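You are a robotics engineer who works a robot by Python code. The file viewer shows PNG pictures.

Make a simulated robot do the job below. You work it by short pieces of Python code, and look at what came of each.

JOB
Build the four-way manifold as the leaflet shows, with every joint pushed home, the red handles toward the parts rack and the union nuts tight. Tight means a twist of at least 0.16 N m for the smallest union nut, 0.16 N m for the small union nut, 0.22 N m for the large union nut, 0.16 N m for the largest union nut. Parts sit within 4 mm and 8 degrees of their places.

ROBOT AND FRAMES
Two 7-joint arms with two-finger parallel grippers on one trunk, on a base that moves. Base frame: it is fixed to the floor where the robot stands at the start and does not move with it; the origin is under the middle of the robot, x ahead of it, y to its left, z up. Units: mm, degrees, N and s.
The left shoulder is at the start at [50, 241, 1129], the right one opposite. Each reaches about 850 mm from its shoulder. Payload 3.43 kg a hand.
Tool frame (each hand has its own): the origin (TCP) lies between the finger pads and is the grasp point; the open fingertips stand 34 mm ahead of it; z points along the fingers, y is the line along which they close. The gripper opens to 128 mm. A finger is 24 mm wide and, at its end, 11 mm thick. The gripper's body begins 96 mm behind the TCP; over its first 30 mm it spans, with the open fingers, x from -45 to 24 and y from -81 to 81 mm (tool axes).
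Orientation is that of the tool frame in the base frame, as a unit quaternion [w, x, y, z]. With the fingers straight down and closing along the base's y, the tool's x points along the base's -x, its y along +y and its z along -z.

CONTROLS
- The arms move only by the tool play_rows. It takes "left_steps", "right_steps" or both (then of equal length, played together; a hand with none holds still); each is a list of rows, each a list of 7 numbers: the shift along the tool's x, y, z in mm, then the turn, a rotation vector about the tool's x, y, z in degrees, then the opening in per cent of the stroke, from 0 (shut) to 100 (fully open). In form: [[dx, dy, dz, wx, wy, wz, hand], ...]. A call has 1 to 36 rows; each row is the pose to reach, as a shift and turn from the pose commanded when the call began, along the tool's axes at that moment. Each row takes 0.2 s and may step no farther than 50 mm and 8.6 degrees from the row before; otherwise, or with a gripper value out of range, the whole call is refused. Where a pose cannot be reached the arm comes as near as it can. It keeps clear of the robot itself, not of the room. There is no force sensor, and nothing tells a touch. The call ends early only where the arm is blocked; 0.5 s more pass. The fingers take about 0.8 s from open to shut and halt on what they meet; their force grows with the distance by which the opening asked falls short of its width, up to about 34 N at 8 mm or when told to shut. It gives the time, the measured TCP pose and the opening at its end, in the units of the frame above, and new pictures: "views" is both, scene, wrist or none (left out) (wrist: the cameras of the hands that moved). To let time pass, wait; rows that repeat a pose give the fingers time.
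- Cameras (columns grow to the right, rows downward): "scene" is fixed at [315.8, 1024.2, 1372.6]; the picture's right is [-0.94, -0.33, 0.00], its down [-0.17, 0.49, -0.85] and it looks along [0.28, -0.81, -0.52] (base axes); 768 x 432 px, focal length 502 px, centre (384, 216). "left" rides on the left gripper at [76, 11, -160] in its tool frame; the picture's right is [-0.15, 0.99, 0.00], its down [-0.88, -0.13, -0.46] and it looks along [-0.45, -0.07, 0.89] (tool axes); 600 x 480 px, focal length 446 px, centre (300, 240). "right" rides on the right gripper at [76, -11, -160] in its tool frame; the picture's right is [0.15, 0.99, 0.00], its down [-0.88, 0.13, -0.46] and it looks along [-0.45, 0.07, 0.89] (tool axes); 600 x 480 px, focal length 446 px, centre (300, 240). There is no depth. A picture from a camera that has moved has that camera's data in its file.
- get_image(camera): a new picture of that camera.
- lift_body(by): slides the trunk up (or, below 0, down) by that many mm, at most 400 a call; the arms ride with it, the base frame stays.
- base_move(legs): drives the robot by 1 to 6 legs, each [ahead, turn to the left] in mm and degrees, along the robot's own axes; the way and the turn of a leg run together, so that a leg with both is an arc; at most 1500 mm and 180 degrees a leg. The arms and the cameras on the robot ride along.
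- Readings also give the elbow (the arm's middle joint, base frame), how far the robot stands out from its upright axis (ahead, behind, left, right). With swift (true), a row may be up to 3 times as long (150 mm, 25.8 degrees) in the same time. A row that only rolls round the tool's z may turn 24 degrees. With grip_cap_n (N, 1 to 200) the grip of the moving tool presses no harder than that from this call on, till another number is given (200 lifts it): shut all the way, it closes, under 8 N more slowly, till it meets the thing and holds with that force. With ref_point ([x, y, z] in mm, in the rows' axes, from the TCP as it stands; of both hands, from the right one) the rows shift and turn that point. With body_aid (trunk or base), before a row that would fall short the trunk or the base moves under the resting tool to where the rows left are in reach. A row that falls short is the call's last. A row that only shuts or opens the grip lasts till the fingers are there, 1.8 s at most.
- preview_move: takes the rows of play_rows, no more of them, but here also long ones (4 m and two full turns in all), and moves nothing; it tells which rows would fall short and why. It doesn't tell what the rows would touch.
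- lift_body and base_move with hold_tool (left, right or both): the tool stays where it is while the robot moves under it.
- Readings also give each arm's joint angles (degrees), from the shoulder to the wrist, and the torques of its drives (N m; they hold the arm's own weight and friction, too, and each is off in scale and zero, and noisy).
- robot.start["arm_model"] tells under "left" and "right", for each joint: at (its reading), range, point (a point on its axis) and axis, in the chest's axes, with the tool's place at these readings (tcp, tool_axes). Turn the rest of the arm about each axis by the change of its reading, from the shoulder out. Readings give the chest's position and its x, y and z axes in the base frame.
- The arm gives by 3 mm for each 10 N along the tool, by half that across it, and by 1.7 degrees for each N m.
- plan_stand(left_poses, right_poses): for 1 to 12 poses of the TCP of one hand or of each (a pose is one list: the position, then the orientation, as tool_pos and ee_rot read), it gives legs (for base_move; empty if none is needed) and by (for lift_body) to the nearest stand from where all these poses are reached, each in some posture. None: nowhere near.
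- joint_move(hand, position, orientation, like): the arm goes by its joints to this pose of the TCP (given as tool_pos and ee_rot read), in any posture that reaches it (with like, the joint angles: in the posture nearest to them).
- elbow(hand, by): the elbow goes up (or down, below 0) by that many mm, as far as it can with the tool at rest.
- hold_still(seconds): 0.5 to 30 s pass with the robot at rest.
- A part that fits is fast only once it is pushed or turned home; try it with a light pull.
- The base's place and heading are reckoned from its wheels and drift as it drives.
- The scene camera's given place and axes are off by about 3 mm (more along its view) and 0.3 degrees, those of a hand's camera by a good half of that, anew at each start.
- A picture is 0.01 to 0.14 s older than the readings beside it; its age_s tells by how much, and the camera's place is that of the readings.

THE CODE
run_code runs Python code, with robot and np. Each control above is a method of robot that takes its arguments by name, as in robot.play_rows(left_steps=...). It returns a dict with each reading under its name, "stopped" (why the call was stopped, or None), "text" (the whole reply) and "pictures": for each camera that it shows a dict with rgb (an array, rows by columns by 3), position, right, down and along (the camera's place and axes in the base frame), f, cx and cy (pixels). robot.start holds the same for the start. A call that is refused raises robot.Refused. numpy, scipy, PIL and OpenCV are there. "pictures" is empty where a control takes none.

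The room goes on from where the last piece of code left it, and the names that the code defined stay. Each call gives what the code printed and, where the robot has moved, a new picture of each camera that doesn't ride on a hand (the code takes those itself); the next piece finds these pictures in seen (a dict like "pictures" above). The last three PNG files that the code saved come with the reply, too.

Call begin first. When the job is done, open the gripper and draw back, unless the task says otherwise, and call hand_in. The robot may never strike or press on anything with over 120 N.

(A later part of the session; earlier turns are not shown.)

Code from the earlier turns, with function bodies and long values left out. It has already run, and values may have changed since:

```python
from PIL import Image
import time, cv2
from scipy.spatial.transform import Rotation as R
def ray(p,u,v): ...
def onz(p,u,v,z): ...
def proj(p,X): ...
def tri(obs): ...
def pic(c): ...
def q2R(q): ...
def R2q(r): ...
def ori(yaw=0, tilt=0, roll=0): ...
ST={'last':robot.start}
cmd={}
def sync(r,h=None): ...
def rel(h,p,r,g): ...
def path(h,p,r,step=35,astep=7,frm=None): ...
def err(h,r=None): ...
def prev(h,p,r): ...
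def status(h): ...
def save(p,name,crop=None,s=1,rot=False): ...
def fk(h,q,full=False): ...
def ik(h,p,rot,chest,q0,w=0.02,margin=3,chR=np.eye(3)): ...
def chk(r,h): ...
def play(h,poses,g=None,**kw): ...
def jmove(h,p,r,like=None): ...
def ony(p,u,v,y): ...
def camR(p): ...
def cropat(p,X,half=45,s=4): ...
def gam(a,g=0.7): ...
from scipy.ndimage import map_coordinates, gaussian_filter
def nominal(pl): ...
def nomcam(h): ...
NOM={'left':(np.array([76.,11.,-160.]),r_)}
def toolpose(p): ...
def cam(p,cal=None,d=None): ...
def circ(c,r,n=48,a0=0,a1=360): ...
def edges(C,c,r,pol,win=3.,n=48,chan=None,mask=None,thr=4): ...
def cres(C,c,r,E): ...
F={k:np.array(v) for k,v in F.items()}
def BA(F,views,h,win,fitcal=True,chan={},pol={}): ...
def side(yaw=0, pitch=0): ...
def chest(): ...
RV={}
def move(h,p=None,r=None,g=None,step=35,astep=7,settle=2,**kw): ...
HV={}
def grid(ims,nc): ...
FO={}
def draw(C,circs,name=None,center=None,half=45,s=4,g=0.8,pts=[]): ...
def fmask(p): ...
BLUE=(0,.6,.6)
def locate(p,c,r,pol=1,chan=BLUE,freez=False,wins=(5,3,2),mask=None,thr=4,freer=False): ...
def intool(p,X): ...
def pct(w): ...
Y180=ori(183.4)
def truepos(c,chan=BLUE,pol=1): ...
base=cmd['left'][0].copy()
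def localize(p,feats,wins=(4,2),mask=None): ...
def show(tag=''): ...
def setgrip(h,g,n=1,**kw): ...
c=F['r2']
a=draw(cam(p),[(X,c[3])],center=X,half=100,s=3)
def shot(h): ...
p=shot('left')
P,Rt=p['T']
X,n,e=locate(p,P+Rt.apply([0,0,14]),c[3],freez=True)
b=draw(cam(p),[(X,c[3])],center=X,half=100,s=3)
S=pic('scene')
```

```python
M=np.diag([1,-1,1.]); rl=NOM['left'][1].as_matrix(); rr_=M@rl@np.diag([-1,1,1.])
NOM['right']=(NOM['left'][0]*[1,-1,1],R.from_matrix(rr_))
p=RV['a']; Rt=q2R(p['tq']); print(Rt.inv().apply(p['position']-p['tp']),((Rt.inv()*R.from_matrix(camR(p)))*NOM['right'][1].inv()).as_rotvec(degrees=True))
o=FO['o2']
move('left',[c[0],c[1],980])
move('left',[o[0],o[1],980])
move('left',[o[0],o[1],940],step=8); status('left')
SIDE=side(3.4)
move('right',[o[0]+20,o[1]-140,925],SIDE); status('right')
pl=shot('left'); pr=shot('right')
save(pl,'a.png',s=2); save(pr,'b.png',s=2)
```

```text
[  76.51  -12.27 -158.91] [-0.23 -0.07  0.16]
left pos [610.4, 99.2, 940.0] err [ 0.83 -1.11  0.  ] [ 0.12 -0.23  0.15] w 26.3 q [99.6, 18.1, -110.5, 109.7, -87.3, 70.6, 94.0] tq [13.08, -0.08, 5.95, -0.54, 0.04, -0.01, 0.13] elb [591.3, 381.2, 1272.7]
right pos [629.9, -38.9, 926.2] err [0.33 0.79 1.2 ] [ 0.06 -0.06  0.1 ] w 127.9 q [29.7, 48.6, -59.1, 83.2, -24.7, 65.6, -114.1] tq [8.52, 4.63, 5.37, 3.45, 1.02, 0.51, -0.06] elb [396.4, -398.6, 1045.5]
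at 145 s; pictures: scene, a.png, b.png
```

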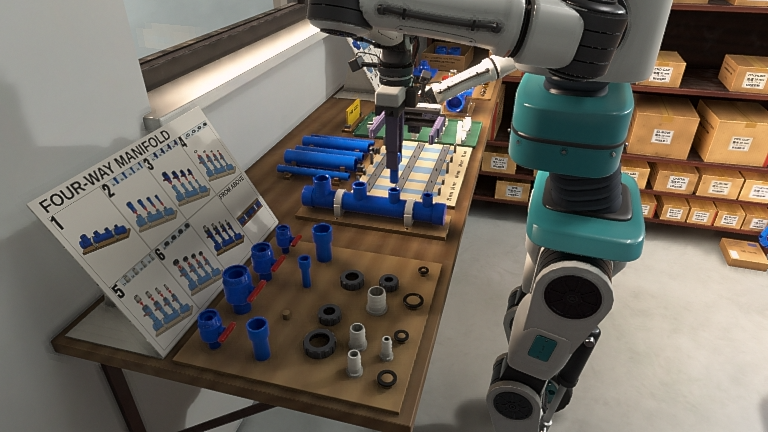

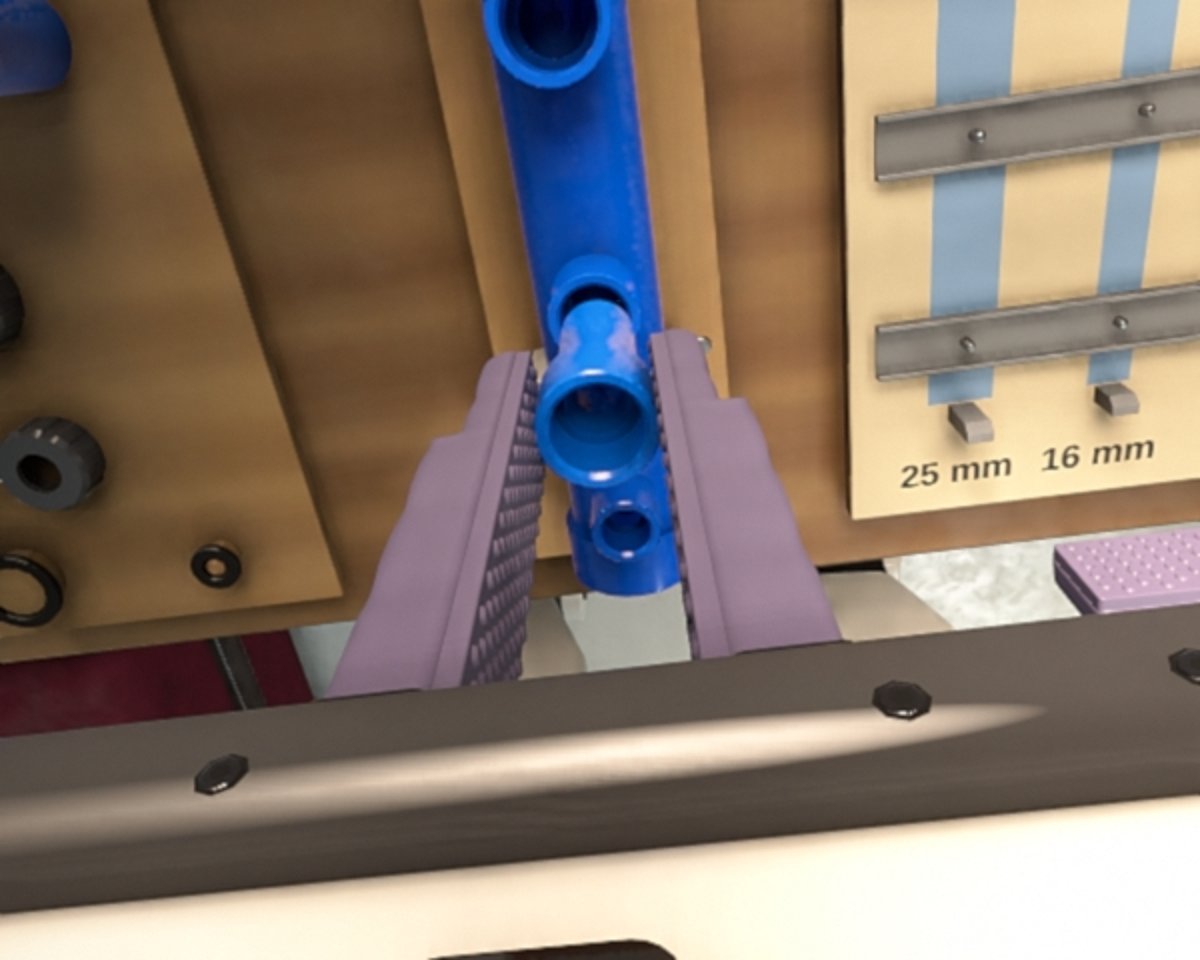

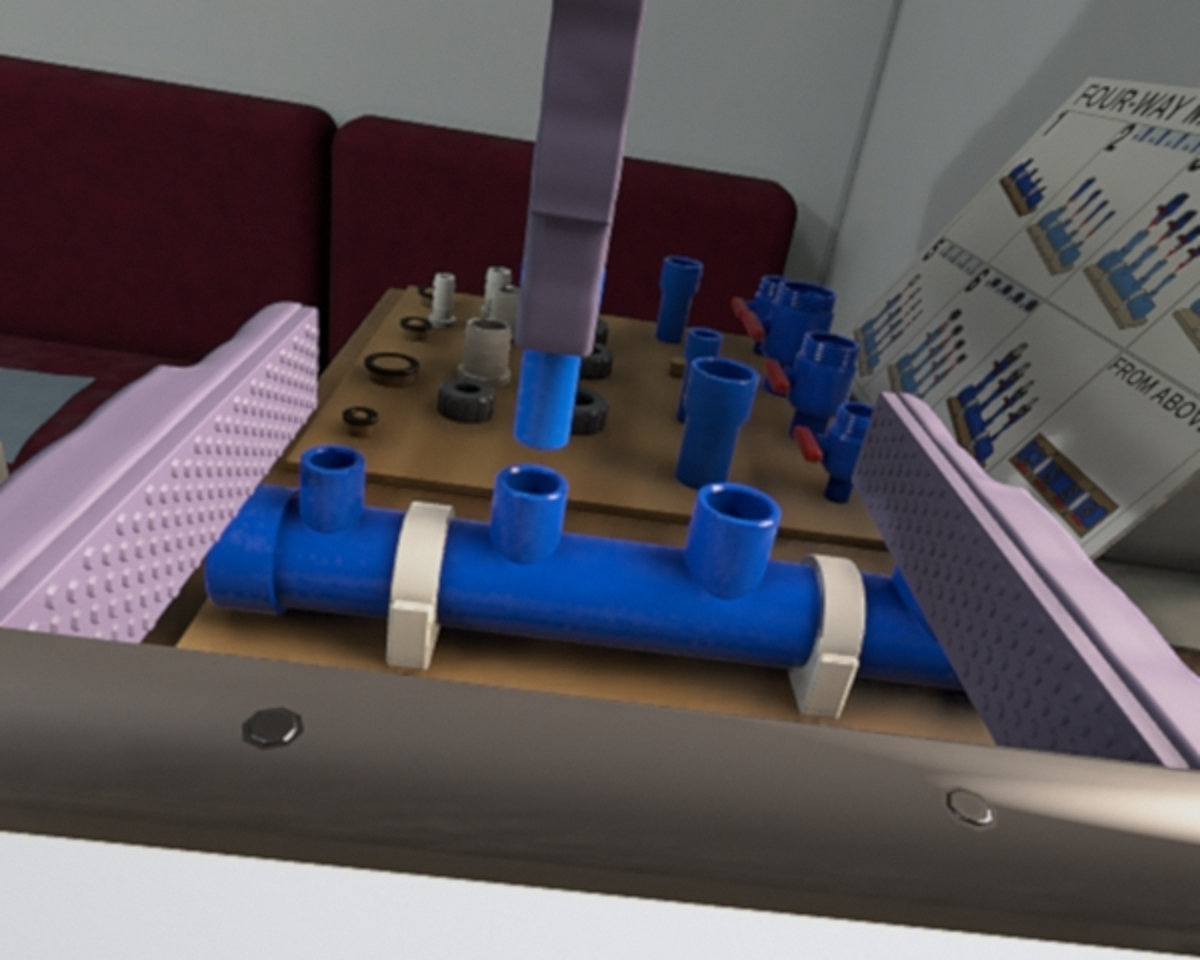

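```python
def ortho(p,c,z0,z1,hw=40,s=6,d=None):
    C=cam(p,d=d); v=np.array(c[:2])-C['position'][:2]; v/=np.linalg.norm(v); ax=np.array([v[1],-v[0],0])
    us=np.arange(-hw,hw+1e-6,1/s); zs=np.arange(z1,z0-1e-6,-1/s)
    X=np.array([c[0],c[1],0])+us[None,:,None]*ax+zs[:,None,None]*np.array([0,0,1.])
    U=proj(C,X).astype(np.float32)
    img=cv2.remap(C['rgb'],U[...,0],U[...,1],cv2.INTER_CUBIC)
    return dict(img=img,us=us,zs=zs,ax=ax,s=s,C=C)
def oshow(O,g=0.8,marks=()):
    img=gam(O['img'],g).copy(); s=O['s']; us=O['us']; zs=O['zs']
    for z in range(int(np.ceil(zs[-1]/5)*5),int(zs[0])+1,5):
        y=int(round((zs[0]-z)*s)); cv2.line(img,(0,y),(14 if z%10==0 else 7,y),(255,255,0),1); cv2.line(img,(img.shape[1]-(14 if z%10==0 else 7),y),(img.shape[1],y),(255,255,0),1)
        if z%10==0: cv2.putText(img,str(z),(16,y+4),0,0.4,(255,255,0),1,cv2.LINE_AA)
    for u in range(int(np.ceil(us[0]/5)*5),int(us[-1])+1,5):
        x=int(round((u-us[0])*s)); cv2.line(img,(x,0),(x,14 if u%10==0 else 7),(255,255,0),1); cv2.line(img,(x,img.shape[0]-(14 if u%10==0 else 7)),(x,img.shape[0]),(255,255,0),1)
    x=int(round(-us[0]*s)); img[::6,x]=(0,255,0)
    for u,z in marks: cv2.circle(img,(int(round((u-us[0])*s)),int(round((zs[0]-z)*s))),2,(255,0,0),-1)
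    return img
def sil(O,z0,z1,r,win=3.5,u0=0):
    m=(O['zs']>=z0)&(O['zs']<=z1); pr=O['img'][m].astype(float).mean(0); pr=gaussian_filter(pr,(O['s']*0.35,0))
    g=np.linalg.norm(np.gradient(pr,axis=0),axis=1); us=O['us']; out=[]
    for sg in(-1,1):
        k=np.where(np.abs(us-u0-sg*r)<win)[0]; i=k[np.argmax(g[k])]
        den=g[i-1]-2*g[i]+g[i+1]; out.append(us[i]+(0.5*(g[i-1]-g[i+1])/den if den<0 else 0)/O['s'])
    return round((out[0]+out[1])/2,2),round((out[1]-out[0])/2,2)
O=ortho(pr,o,815,935); print(O['ax'],sil(O,833,840,13.3),sil(O,862,868,10),sil(O,880,886,10))
P,Rr,n=localize(pl,FO); print(P,n,(Rr*Y180.inv()).as_rotvec(degrees=True))
X,n,e=locate(pl,pl['T'][0]+pl['T'][1].apply([0,0,14]),c[3],freez=True); t=intool(pl,X); print(t, P+Rr.apply(t+[0,0,67])-o[:3])
X,n,e=locate(pl,o,o[3]); print(X,n,e,intool(pl,X))
Image.fromarray(oshow(O)).save('a.png')
draw(cam(pl,d=pl['d']),[(f[:3],f[3]) for f in FO.values()]+[(P+Rr.apply(t+[0,0,67]),10,(255,0,0))],'b.png',center=o[:3],half=60,s=6)
```

```text
[1.   0.06 0.  ] (np.float64(-1.69), np.float64(14.14)) (np.float64(-0.44), np.float64(10.35)) (np.float64(-0.4), np.float64(10.39))
[610.17  98.57 939.39] 3 [ 0.1  -0.24  0.2 ]
[ 1.25 -0.11 11.27] [ 2.17 -1.41 19.6 ]
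[609.2  100.3  841.54] 39 0.2 [-1.   -1.53 97.96]
at 145 s; pictures: a.png, b.png
```

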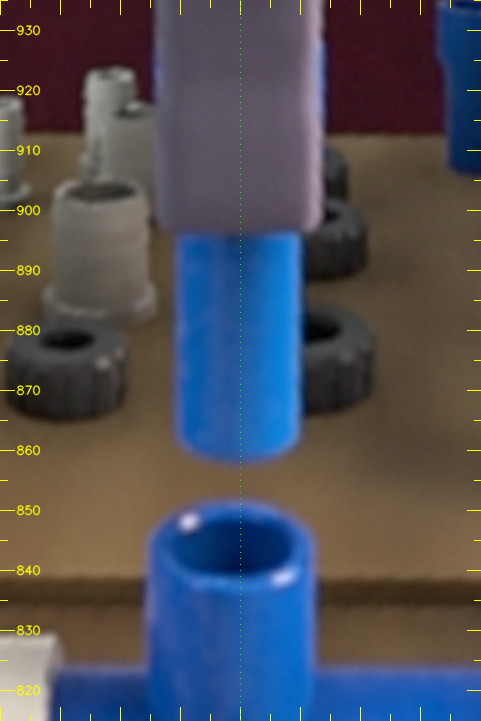

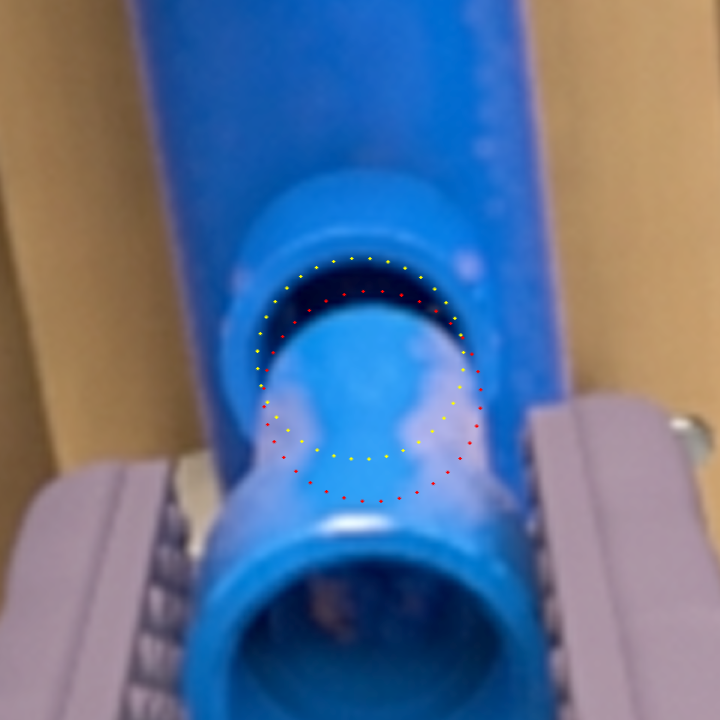

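```python
t=np.array([-0.34,-0.42,14.3]); Lr=66.6
def look_ins(o,t,L,rout,rsp,z0=None,name='a.png',showimg=True):
    pl=shot('left'); pr=shot('right')
    P,Rr,n=localize(pl,FO); tip=P+Rr.apply(t+[0,0,L])
    O=ortho(pr,o,o[2]-25,o[2]+75,s=7)
    a=sil(O,o[2]-7,o[2]-1,rout); b=sil(O,max(tip[2],o[2])+12,max(tip[2],o[2])+20,rsp,u0=a[0])
    print('tip-o',tip-o[:3],'n',n,'side',a,b,'du',round(b[0]-a[0],2),'err',P-cmd['left'][0],'tq',ST['last']['left_joint torques'])
    if showimg:
        A=oshow(O); B=draw(cam(pl,d=pl['d']),[(o[:3],o[3])],center=o[:3]+[0,0,15],half=70,s=5)
        Image.fromarray(np.hstack([A[:700],B])).save(name)
    return tip-o[:3],b[0]-a[0],P
move('left',[o[0],o[1],o[2]+2.5+80.9],step=3)
d,du,P=look_ins(o,t,Lr,14,10.3)
```

```text
tip-o [-0.3  -0.05  1.68] n 3 side (np.float64(-1.44), np.float64(14.17)) (np.float64(-0.78), np.float64(10.33)) du 0.66 err [-0.39 -0.65 -0.82] tq [13.16, -0.01, 6.12, -0.69, 0.15, 0.06, 0.06]
at 147 s; pictures: scene, a.png
```

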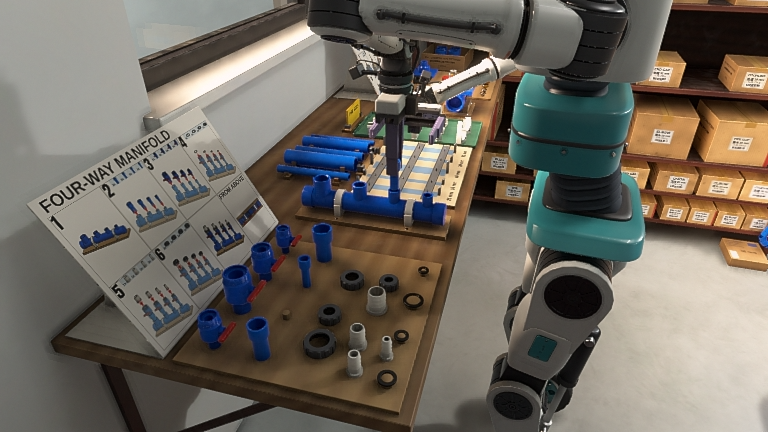

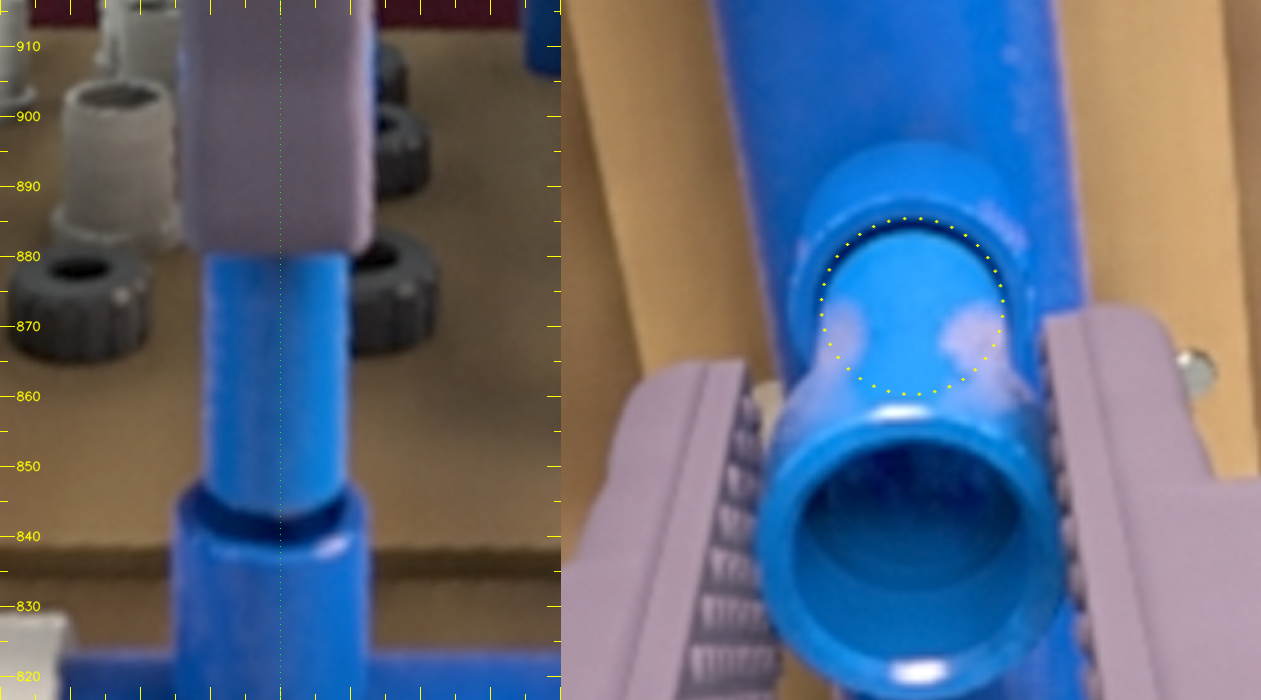

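```python
move('left',[o[0],o[1],o[2]-5+80.9],step=1.5)
d,du,P=look_ins(o,t,Lr,14,10.3)
```

```text
tip-o [-0.78  1.   -6.81] n 3 side (np.float64(-1.3), np.float64(14.17)) (np.float64(-0.92), np.float64(10.3)) du 0.38 err [-0.72  0.35 -1.81] tq [13.61, -0.43, 5.92, -0.58, 0.11, 0.2, 0.06]
at 148 s; pictures: scene, a.png
```

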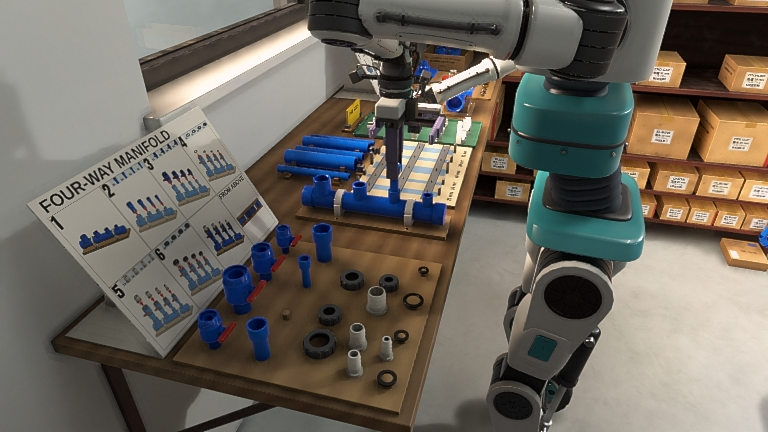

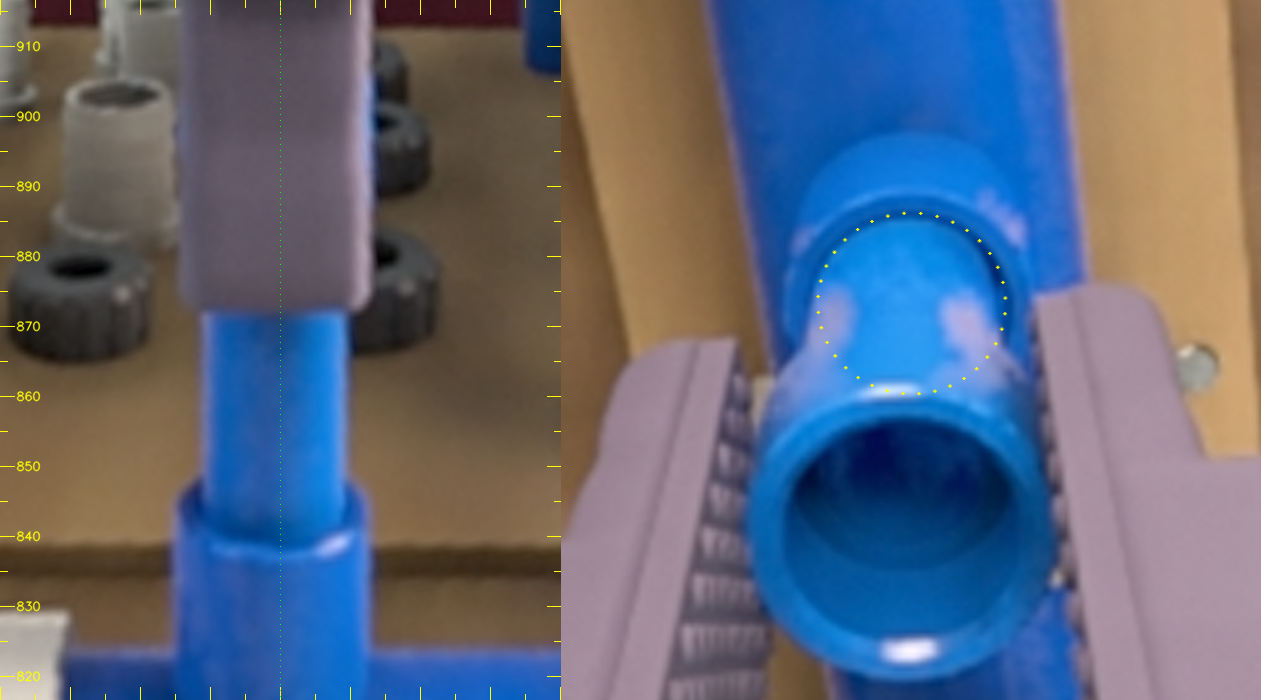

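```python
def Fest(h='left',ref=None):
    # tool force from joint torques relative to ref
    r=ST['last']; q=r[h+'_joint angles']; P,Rr,pts,axs=fk(h,q,True)
    J=np.array([np.cross(a,(P-pp)/1000) for a,pp in zip(axs,pts)])
    dt=np.array(r[h+'_joint torques'])-ref
    return np.linalg.lstsq(J,dt,rcond=None)[0]
def held(p,t,r,wins=(3,2),chan=BLUE,pol=1):
    P,Rt=p['T']; X,n,e=locate(p,P+Rt.apply(t),r,wins=wins,chan=chan,pol=pol); return intool(p,X)
ref=np.array(ST['last']['left_joint torques'])
for dep in (8,11,14,17,20,23):
    move('left',[o[0],o[1],o[2]-dep+80.9],step=1.5)
    pl=shot('left'); P,Rr,n=localize(pl,FO); ez=P[2]-cmd['left'][0][2]
    print(dep,'depth',round(o[2]-(P[2]-80.9),2),'err',P-cmd['left'][0],'read',err('left')[0],'F',Fest(ref=ref).round(1),'held',held(pl,t,10.2))
    if ez>6: break
d,du,P=look_ins(o,t,Lr,14,10.3)
```

```text
8 depth 9.02 err [-0.49  0.32 -1.02] read [ 1.73  1.09 -1.34] F [-0.5  0.1 -0.3] held [-0.23 -0.45 14.3 ]
11 depth 11.58 err [ 0.5  -0.1  -0.58] read [ 0.73 -0.51 -0.14] F [ 2.2  1.  -1.3] held [-0.23 -0.48 14.3 ]
14 depth 15.16 err [ 0.6  -0.01 -1.16] read [ 1.13  0.69 -0.44] F [ 2.7 -0.  -3.5] held [-0.23 -0.5  14.3 ]
17 depth 17.98 err [-0.75 -0.23 -0.98] read [-0.87 -0.21 -0.74] F [ 4.6  2.  -1.6] held [-0.25 -0.48 14.3 ]
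20 depth 18.04 err [-0.77 -0.23  1.96] read [-0.87 -0.21  2.26] F [  5.   -0.5 -11.4] held [-0.26 -0.46 14.3 ]
23 depth 18.17 err [-0.88 -0.21  4.83] read [-0.97 -0.31  5.26] F [  4.   -1.2 -15.4] held [-0.28 -0.47 14.3 ]
tip-o [ -1.02   0.22 -18.07] n 3 side (np.float64(-1.69), np.float64(14.18)) (np.float64(-1.63), np.float64(10.32)) du 0.06 err [-0.79 -0.26  4.93] tq [9.99, 0.12, 2.2, -1.73, -1.08, -0.55, 0.1]
at 154 s; pictures: scene, a.png
```

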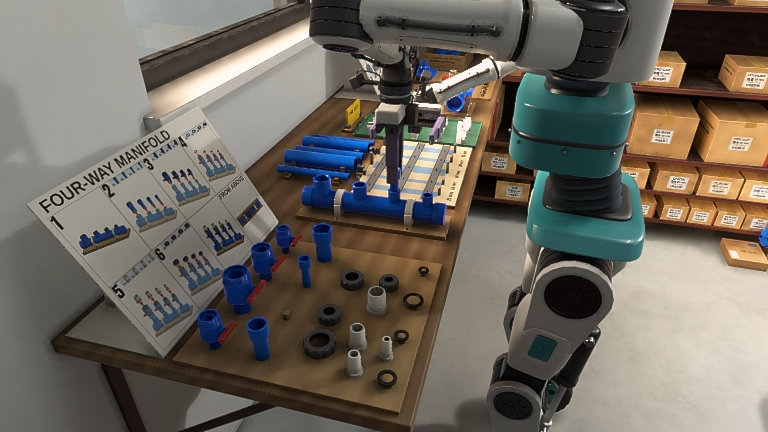

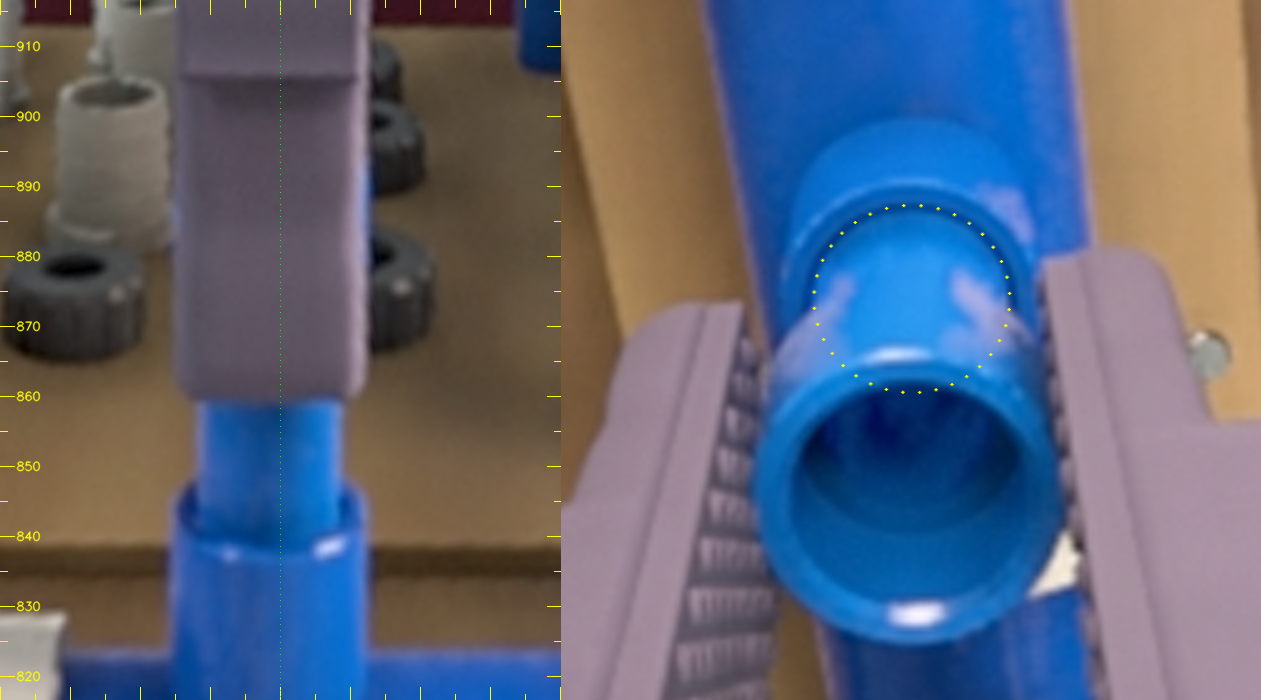

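```python
def log(tag,o,t,L,rin,feats=None):
    pl=shot('left'); P,Rr,n=localize(pl,feats or FO)
    print(tag,'depth',round(o[2]-(P[2]-t[2]-L),2),'err',P-cmd['left'][0],'read',err('left')[0],'F',Fest(ref=ref).round(1),'held',held(pl,t,rin),n)
    return P
for dep in (26,29):
    move('left',[o[0],o[1],o[2]-dep+80.9],step=1.5); log(dep,o,t,Lr,10.2)
for dep in (22,18,15,13):
    move('left',[o[0],o[1],o[2]-dep+80.9],step=1.5); log(dep,o,t,Lr,10.2)
ims=[draw(cam(HV[k],d=HV[k]['d']),[(FO[n][:3]-[0,0,dd],FO[n][3]-1.9*0)],center=FO[n][:3],half=35,s=5,g=0.5) for k,n,dd in (('a','o1',16),('e','o2',18),('f','o3',20.5),('f','o4',24),('e','o1',16),('d','o2',18),('c','o3',20.5),('b','o4',24))]
Image.fromarray(grid(ims,4)).save('a.png')
```

```text
26 depth 18.08 err [-0.78 -0.27  7.92] read [-0.97 -0.31  8.16] F [  4.2  -3.  -22. ] held [-0.28 -0.48 14.3 ] 3
29 depth 18.06 err [-0.84 -0.28 10.94] read [-0.97 -0.31 11.06] F [  5.3  -4.7 -29.9] held [-0.36 -0.5  14.3 ] 3
22 depth 18.03 err [-0.83 -0.28  3.97] read [-0.87 -0.31  4.06] F [  4.5  -2.2 -14.4] held [-0.37 -0.49 14.3 ] 3
18 depth 18.04 err [-0.84 -0.27 -0.04] read [-0.97 -0.31  0.06] F [ 2.1 -0.8 -5.1] held [-0.38 -0.48 14.3 ] 3
15 depth 18.02 err [-0.83 -0.21 -3.02] read [-0.97 -0.21 -2.94] F [0.6 0.3 2. ] held [-0.36 -0.49 14.3 ] 3
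13 depth 18.16 err [-0.97 -0.14 -5.16] read [-0.97 -0.11 -4.94] F [1.2 3.9 8.5] held [-0.36 -0.49 14.3 ] 3
at 160 s; pictures: scene, a.png
```

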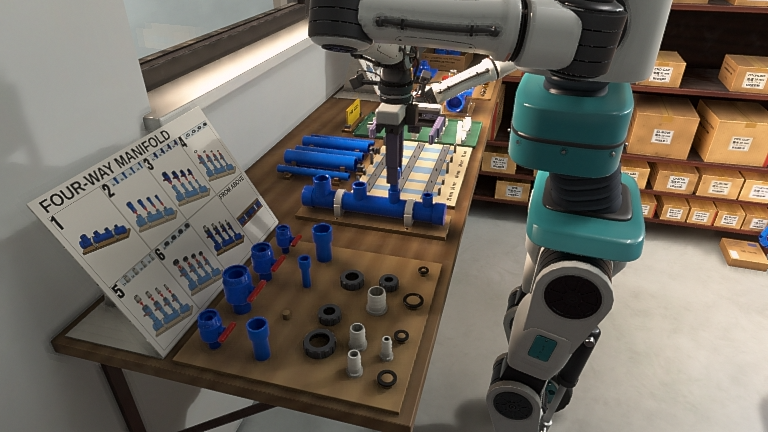

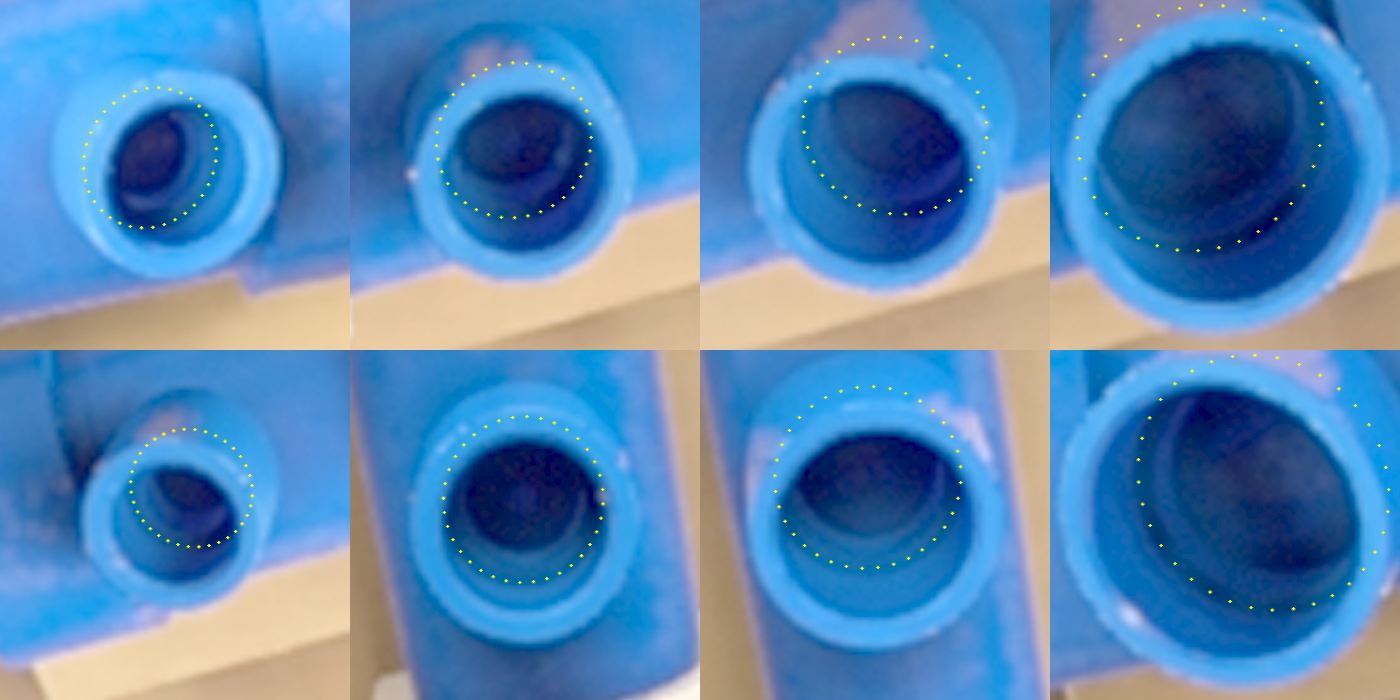

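```python
move('left',[o[0]-0.5,o[1],o[2]-18+80.9],step=1.5)
setgrip('left',pct(50))
move('left',[o[0],o[1],o[2]+110],step=10); 
p=shot('left'); localize(p,FO); X,n,e=locate(p,[o[0],o[1],o[2]+48.6],10.2,freez=True); print(X-p['T'][0]+p['T'][0]+p['d'][:3],n,e)
ZB=762.8
def pick(c,wopen,dz=14,zsafe=1010,rot=None,lift=60,chan=BLUE,pol=1,gkw={}):
    rot=rot or Y180
    p0=cmd['left'][0]
    if p0[2]<zsafe: move('left',[p0[0],p0[1],zsafe],settle=0)
    move('left',[c[0],c[1],zsafe],rot,g=pct(wopen),settle=0)
    move('left',[c[0],c[1],c[2]+60],step=25,settle=0)
    move('left',[c[0],c[1],c[2]+42],step=6)
    p=shot('left'); X,n,e=locate(p,c,c[3],chan=chan,pol=pol); t=intool(p,X); print('hover',t,n,e)
    if np.hypot(t[0],t[1])>4 or n<20: raise RuntimeError('part not where expected')
    move('left',[c[0],c[1],c[2]+dz],step=4)
    for k in range(4):
        p=shot('left'); X,n,e=locate(p,c,c[3],chan=chan,pol=pol); t=intool(p,X); print('down',t,n,e)
        dd=np.array([t[0],t[1]+0.4,0])
        if np.abs(dd).max()<0.7: break
        move('left',cmd['left'][0]+rot.apply(dd)*0.8)
    setgrip('left',0,**gkw); w=ST['last']['left_grip_width']
    p=shot('left'); X,n,e=locate(p,c,c[3],chan=chan,pol=pol); t=intool(p,X); print('gripped',w,t,n,e)
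    move('left',cmd['left'][0]+[0,0,18],step=3,settle=0)
    move('left',cmd['left'][0]+[0,0,lift-18],step=14)
    p=shot('left'); t2=held(p,t,c[3],chan=chan,pol=pol); print('lifted',ST['last']['left_grip_width'],t2)
    return t2,p
def hover(o,t,L,gap=2.5,zsafe=1010,rot=None,rdz=84,rdy=140):
    rot=rot or Y180
    p0=cmd['left'][0]
    if p0[2]<zsafe: move('left',[p0[0],p0[1],zsafe],settle=0)
    off=rot.apply([t[0],t[1],0]); tg=np.array([o[0]-off[0],o[1]-off[1],o[2]+t[2]+L])
    move('left',[tg[0],tg[1],zsafe],rot,settle=0)
    move('right',[o[0]+20,o[1]-rdy,max(925,o[2]+rdz)],SIDE)
    move('left',tg+[0,0,gap+18],step=25,settle=0)
    move('left',tg+[0,0,gap],step=3)
    return tg
c=F['r1']; t,p=pick(c,50)
o=FO['o1']; Lr=c[2]-ZB
tg=hover(o,t,Lr); status('left'); status('right')
d,du,P=look_ins(o,t,Lr,12,8.3)
```

```text
[609.81 100.25 893.32] 72 0.17
hover [-0.93  0.46 42.63] 60 0.21
down [-0.13 -0.36 12.95] 70 0.15
gripped 22.2 [-0.12 -0.49 12.96] 49 0.23
lifted 22.2 [-0.14 -0.43 12.96]
left pos [537.9, 94.0, 917.3] err [ 2.98 -1.29 -2.09] [-0.   -0.    0.27] w 22.2 q [98.6, 15.1, -113.3, 121.5, -93.9, 67.7, 110.0] tq [12.21, 0.04, 5.52, 0.12, 0.15, 0.09, 0.07] elb [596.3, 366.3, 1269.7]
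right pos [556.6, -45.2, 924.7] err [ 1.85 -0.92 -0.3 ] [0.   0.   0.04] w 127.9 q [19.7, 58.1, -58.6, 97.6, -22.0, 59.6, -120.4] tq [6.81, 6.74, 4.32, 3.52, 0.86, 0.6, 0.03] elb [349.3, -428.3, 1067.3]
tip-o [ 2.42 -2.11  0.66] n 2 side (np.float64(-0.89), np.float64(11.83)) (np.float64(1.18), np.float64(7.88)) du 2.07 err [ 2.4  -2.13 -1.84] tq [12.21, 0.04, 5.52, 0.12, 0.15, 0.09, 0.07]
at 183 s; pictures: scene, a.png
```

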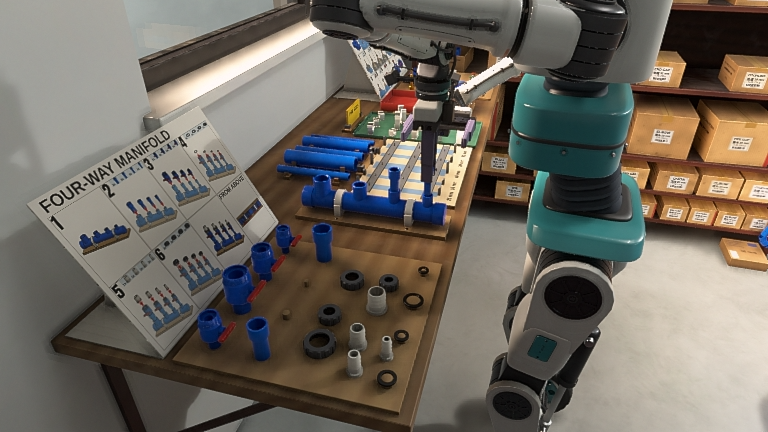

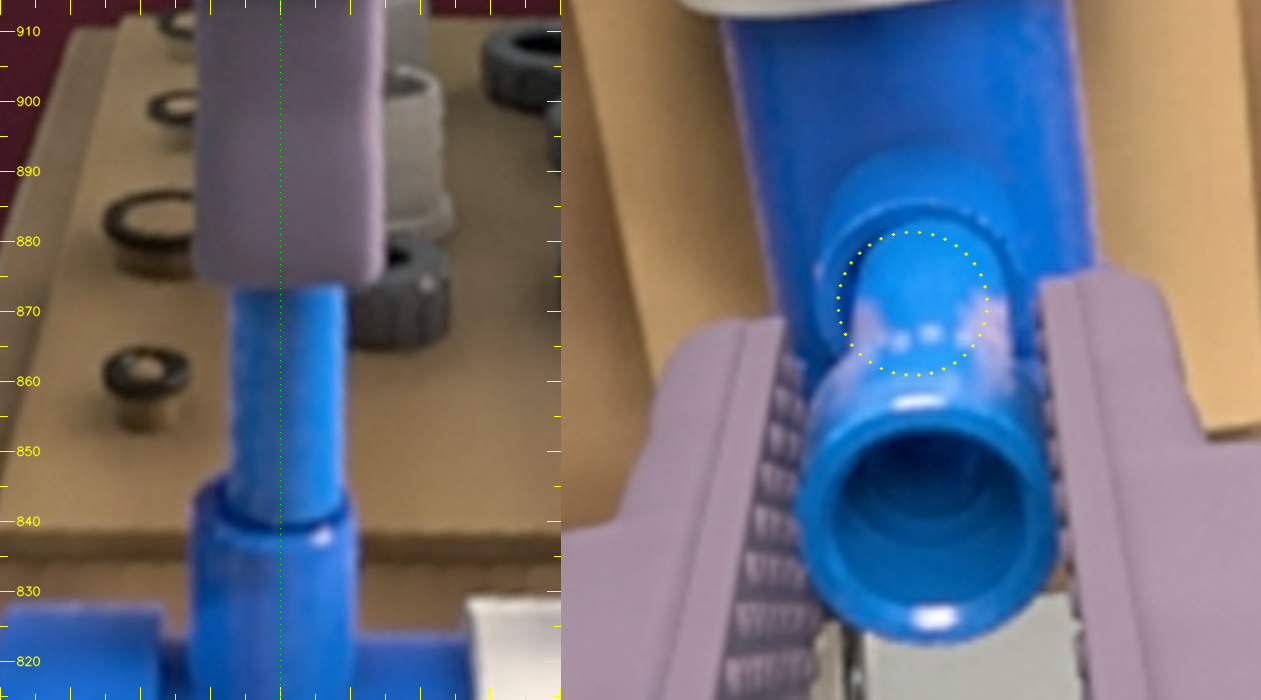

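```python
def tipoff(o,t,L,feats):
    pl=shot('left'); P,Rr,n=localize(pl,feats); return P+Rr.apply(t+[0,0,L])-o[:3],n
for k in range(8):
    move('left',tg+[0,0,4.5 if k%2==0 else 3.2]); print(k,tipoff(o,t,Lr,FO),err('left')[0])
d,du,P=look_ins(o,t,Lr,12,8.3)
```

```text
0 (array([ 1.76, -2.21,  3.96]), 2) [ 0.28 -1.19 -0.59]
1 (array([ 1.33, -1.27,  3.23]), 2) [ 1.58 -0.19 -0.49]
2 (array([ 1.29, -1.3 ,  3.42]), 2) [ 2.78 -0.19 -0.59]
3 (array([ 0.36, -1.28,  1.46]), 2) [-0.72 -0.59 -2.29]
4 (array([ 0.8 , -1.26,  3.82]), 2) [-0.02 -0.59 -0.49]
5 (array([-0.23, -1.4 ,  2.36]), 2) [ 0.58  0.41 -1.29]
6 (array([-0.13, -1.47,  2.44]), 2) [ 0.68  0.31 -2.49]
7 (array([-0.08, -1.5 ,  2.4 ]), 2) [ 0.68  0.31 -1.19]
tip-o [-0.09 -1.49  2.43] n 2 side (np.float64(-0.53), np.float64(11.72)) (np.float64(-0.48), np.float64(8.01)) du 0.05 err [-0.21 -1.49 -0.77] tq [11.64, 0.38, 5.27, -0.42, 0.14, 0.11, 0.08]
at 188 s; pictures: scene, a.png
```

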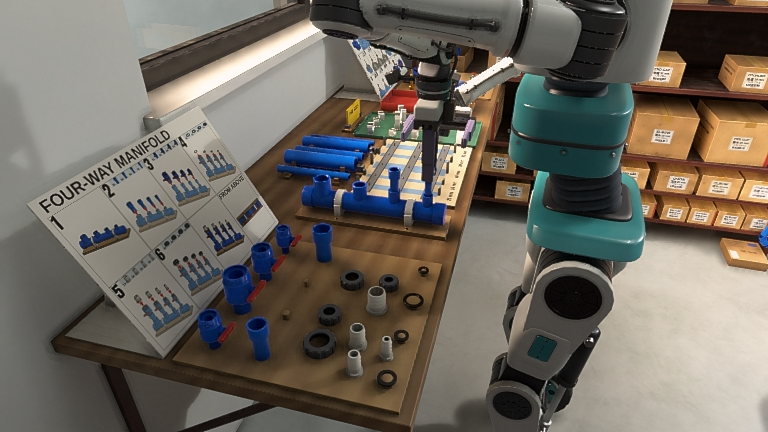

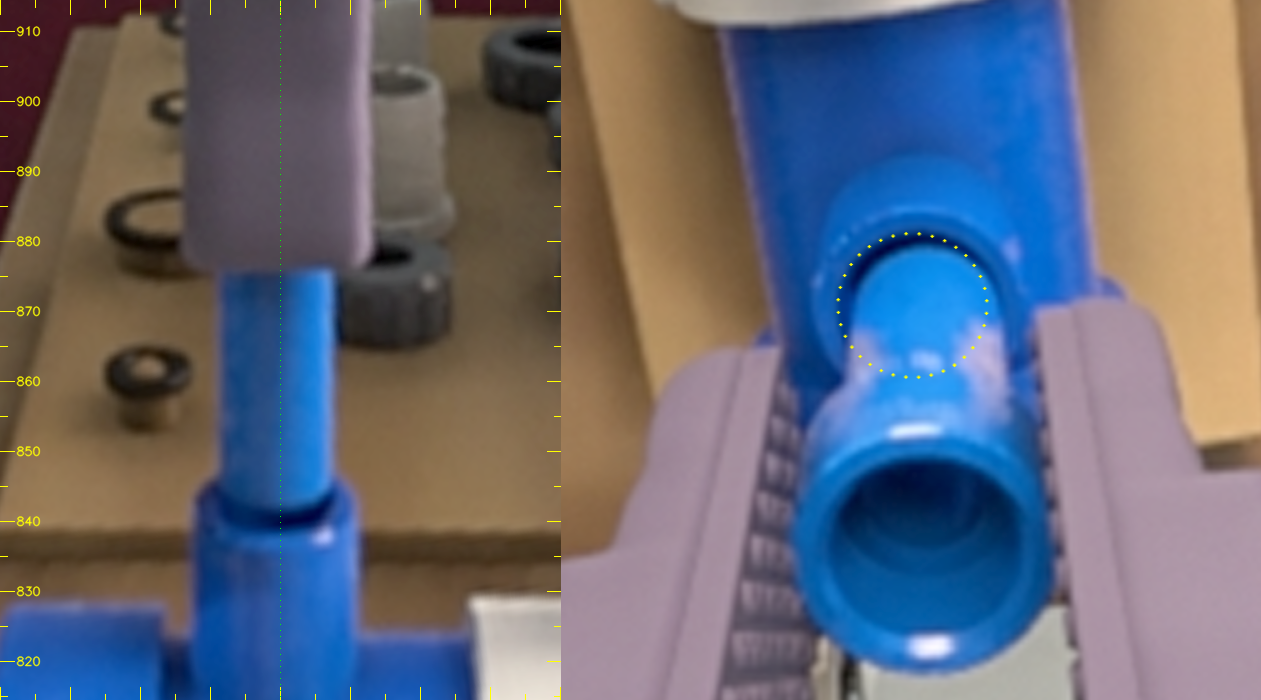

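```python
def servo(o,t,L,feats,gap=3,tol=0.6,nmax=10,gain=0.7,bias=np.zeros(2)):
    for k in range(nmax):
        d,n=tipoff(o,t,L,feats); d[:2]-=bias; print('  servo',d,n)
        if np.hypot(d[0],d[1])<tol: return True
        p=cmd['left'][0].copy(); p[:2]-=gain*d[:2]; 
        zc=o[2]+t[2]+L+gap; p[2]=zc+(1.5 if p[2]<zc+0.7 else 0)
        move('left',p)
    return False
def insert(o,t,L,rin,depth,feats,push=9,pull=4):
    global ref
    ref=np.array(ST['last']['left_joint torques']); xy=cmd['left'][0][:2].copy(); z0=o[2]+t[2]+L
    def go(dep): move('left',[xy[0],xy[1],z0-dep],step=1.5); P=log(dep,o,t,L,rin,feats); return z0-P[2]
    d=go(4)
    if d<2: raise RuntimeError('did not enter')
    d=go(depth-4)
    if d<depth-8: raise RuntimeError('stuck')
    d=go(depth+3); d2=go(depth+push)
    d3=go(d2-pull); 
    move('left',[xy[0],xy[1],z0-d2],step=1.5)
    return d2,d3
print(servo(o,t,Lr,FO))
print(insert(o,t,Lr,8.2,16,FO))
d,du,P=look_ins(o,t,Lr,12,8.3)
```

```text
servo [-0.1  -1.49  2.37] 2
  servo [-0.02  0.59  5.04] 2
True
4 depth 3.52 err [ 0.51 -0.11  0.48] read [0.21 0.76 0.81] F [ 1.5  1.6 -1. ] held [ 0.03 -0.28 12.96] 2
12 depth 13.37 err [ 0.48 -0.89 -1.37] read [-0.49  0.36 -1.09] F [ 2.1  2.5 -0.3] held [-0.03 -0.32 12.96] 1
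19 depth 14.17 err [-0.81 -1.47  4.83] read [-0.89 -0.64  4.61] F [  2.5   1.5 -14.7] held [ 0.03 -0.31 12.96] 1
25 depth 14.07 err [-0.32 -1.55 10.93] read [ 0.31 -0.94 10.31] F [  4.8  -1.2 -29.2] held [-0.15 -0.35 12.96] 2
10.069427956376785 depth 14.08 err [-0.3  -1.51 -4.01] read [ 0.31 -0.94 -4.52] F [ 1.9  3.6 12.3] held [-0.17 -0.39 12.96] 2
(np.float64(14.069427956376785), np.float64(14.075884646987447))
tip-o [ -0.11  -0.68 -14.11] n 2 side (np.float64(-0.07), np.float64(11.76)) (np.float64(-0.06), np.float64(8.13)) du 0.01 err [-0.24 -1.75 -0.04] tq [13.91, 1.3, 6.12, -1.04, -0.56, 0.27, 0.09]
at 199 s; pictures: scene, a.png
```

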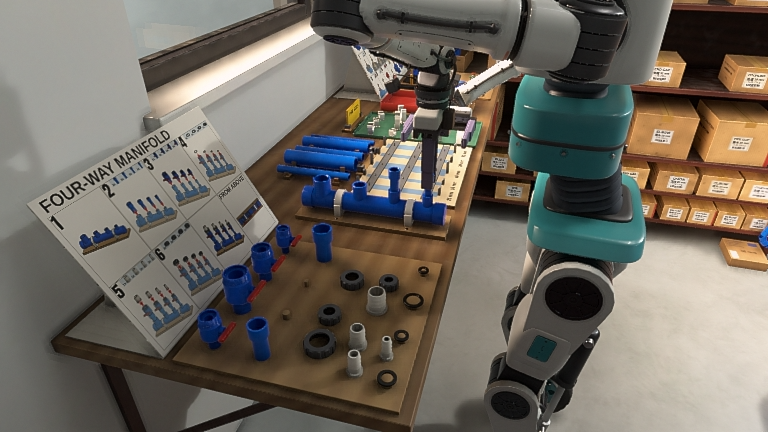

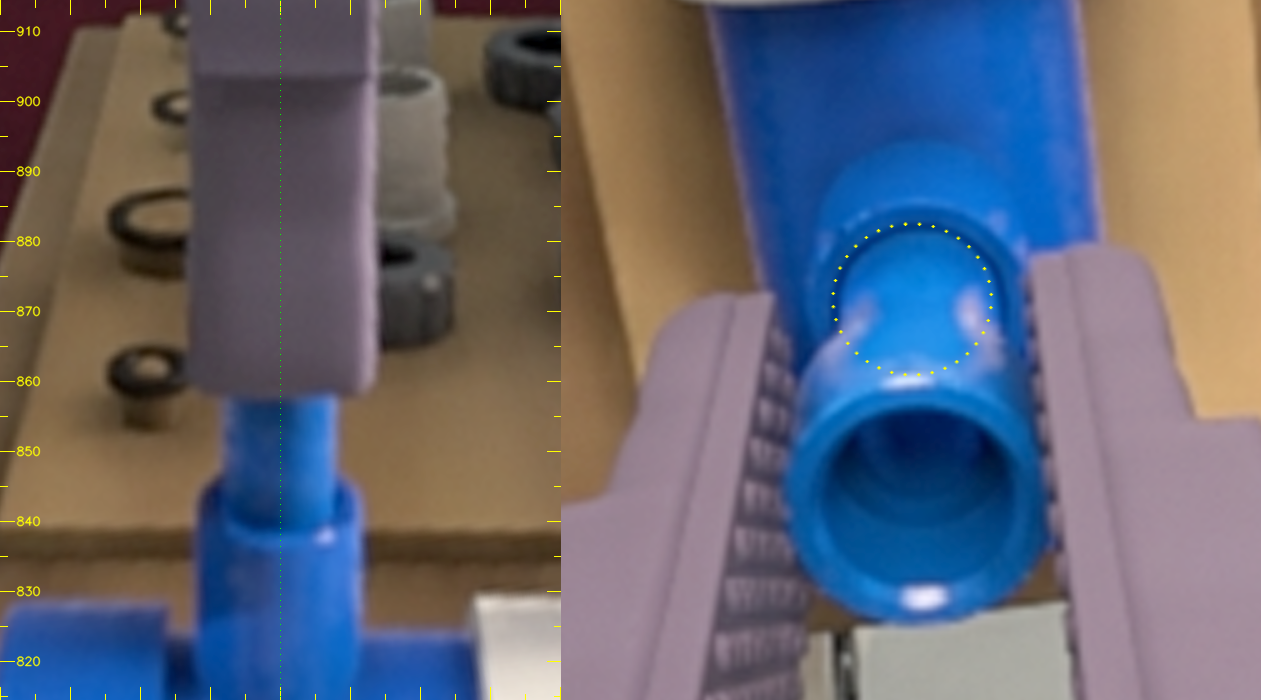

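```python
def release(wopen,up=60):
    setgrip('left',pct(wopen))
    move('left',cmd['left'][0]+[0,0,25],step=5,settle=0)
    move('left',cmd['left'][0]+[0,0,up-25],step=20)
def dither(n=4,a=2):
    p=cmd['left'][0].copy()
    for k in range(n): move('left',p+[0,0,a*(1-k%2)],settle=0)
move('left',cmd['left'][0]+[0,-1.2,0])
release(46)
TV={}; TV['a']=shot('left')
c=F['r3']; t,p=pick(c,56)
o=FO['o3']; Lr=c[2]-ZB
tg=hover(o,t,Lr,gap=5); dither(); print(servo(o,t,Lr,FO))
d,du,P=look_ins(o,t,Lr,16.5,12.7)
```

```text
hover [-0.56 -0.01 40.74] 64 0.18
down [-0.03 -0.39 13.42] 70 0.08
gripped 31.1 [-0.03 -0.46 13.37] 50 0.14
lifted 31.1 [-0.03 -0.49 13.37]
  servo [0.4  0.5  4.66] 2
  servo [-0.02  0.68  3.76] 1
  servo [ 0.02 -1.83  4.53] 1
  servo [-0.7   0.41  2.49] 1
  servo [0.67 2.3  4.44] 1
  servo [-0.23 -2.88  2.44] 1
  servo [0.11 0.86 4.66] 1
  servo [0.39 1.12 2.35] 1
  servo [0.05 0.38 3.61] 2
True
tip-o [0.12 0.48 4.31] n 2 side (np.float64(-2.3), np.float64(16.67)) (np.float64(-1.24), np.float64(12.84)) du 1.06 err [ 0.47  1.26 -0.19] tq [15.11, 0.12, 6.38, -0.86, 0.26, 0.17, 0.06]
at 231 s; pictures: scene, a.png
```

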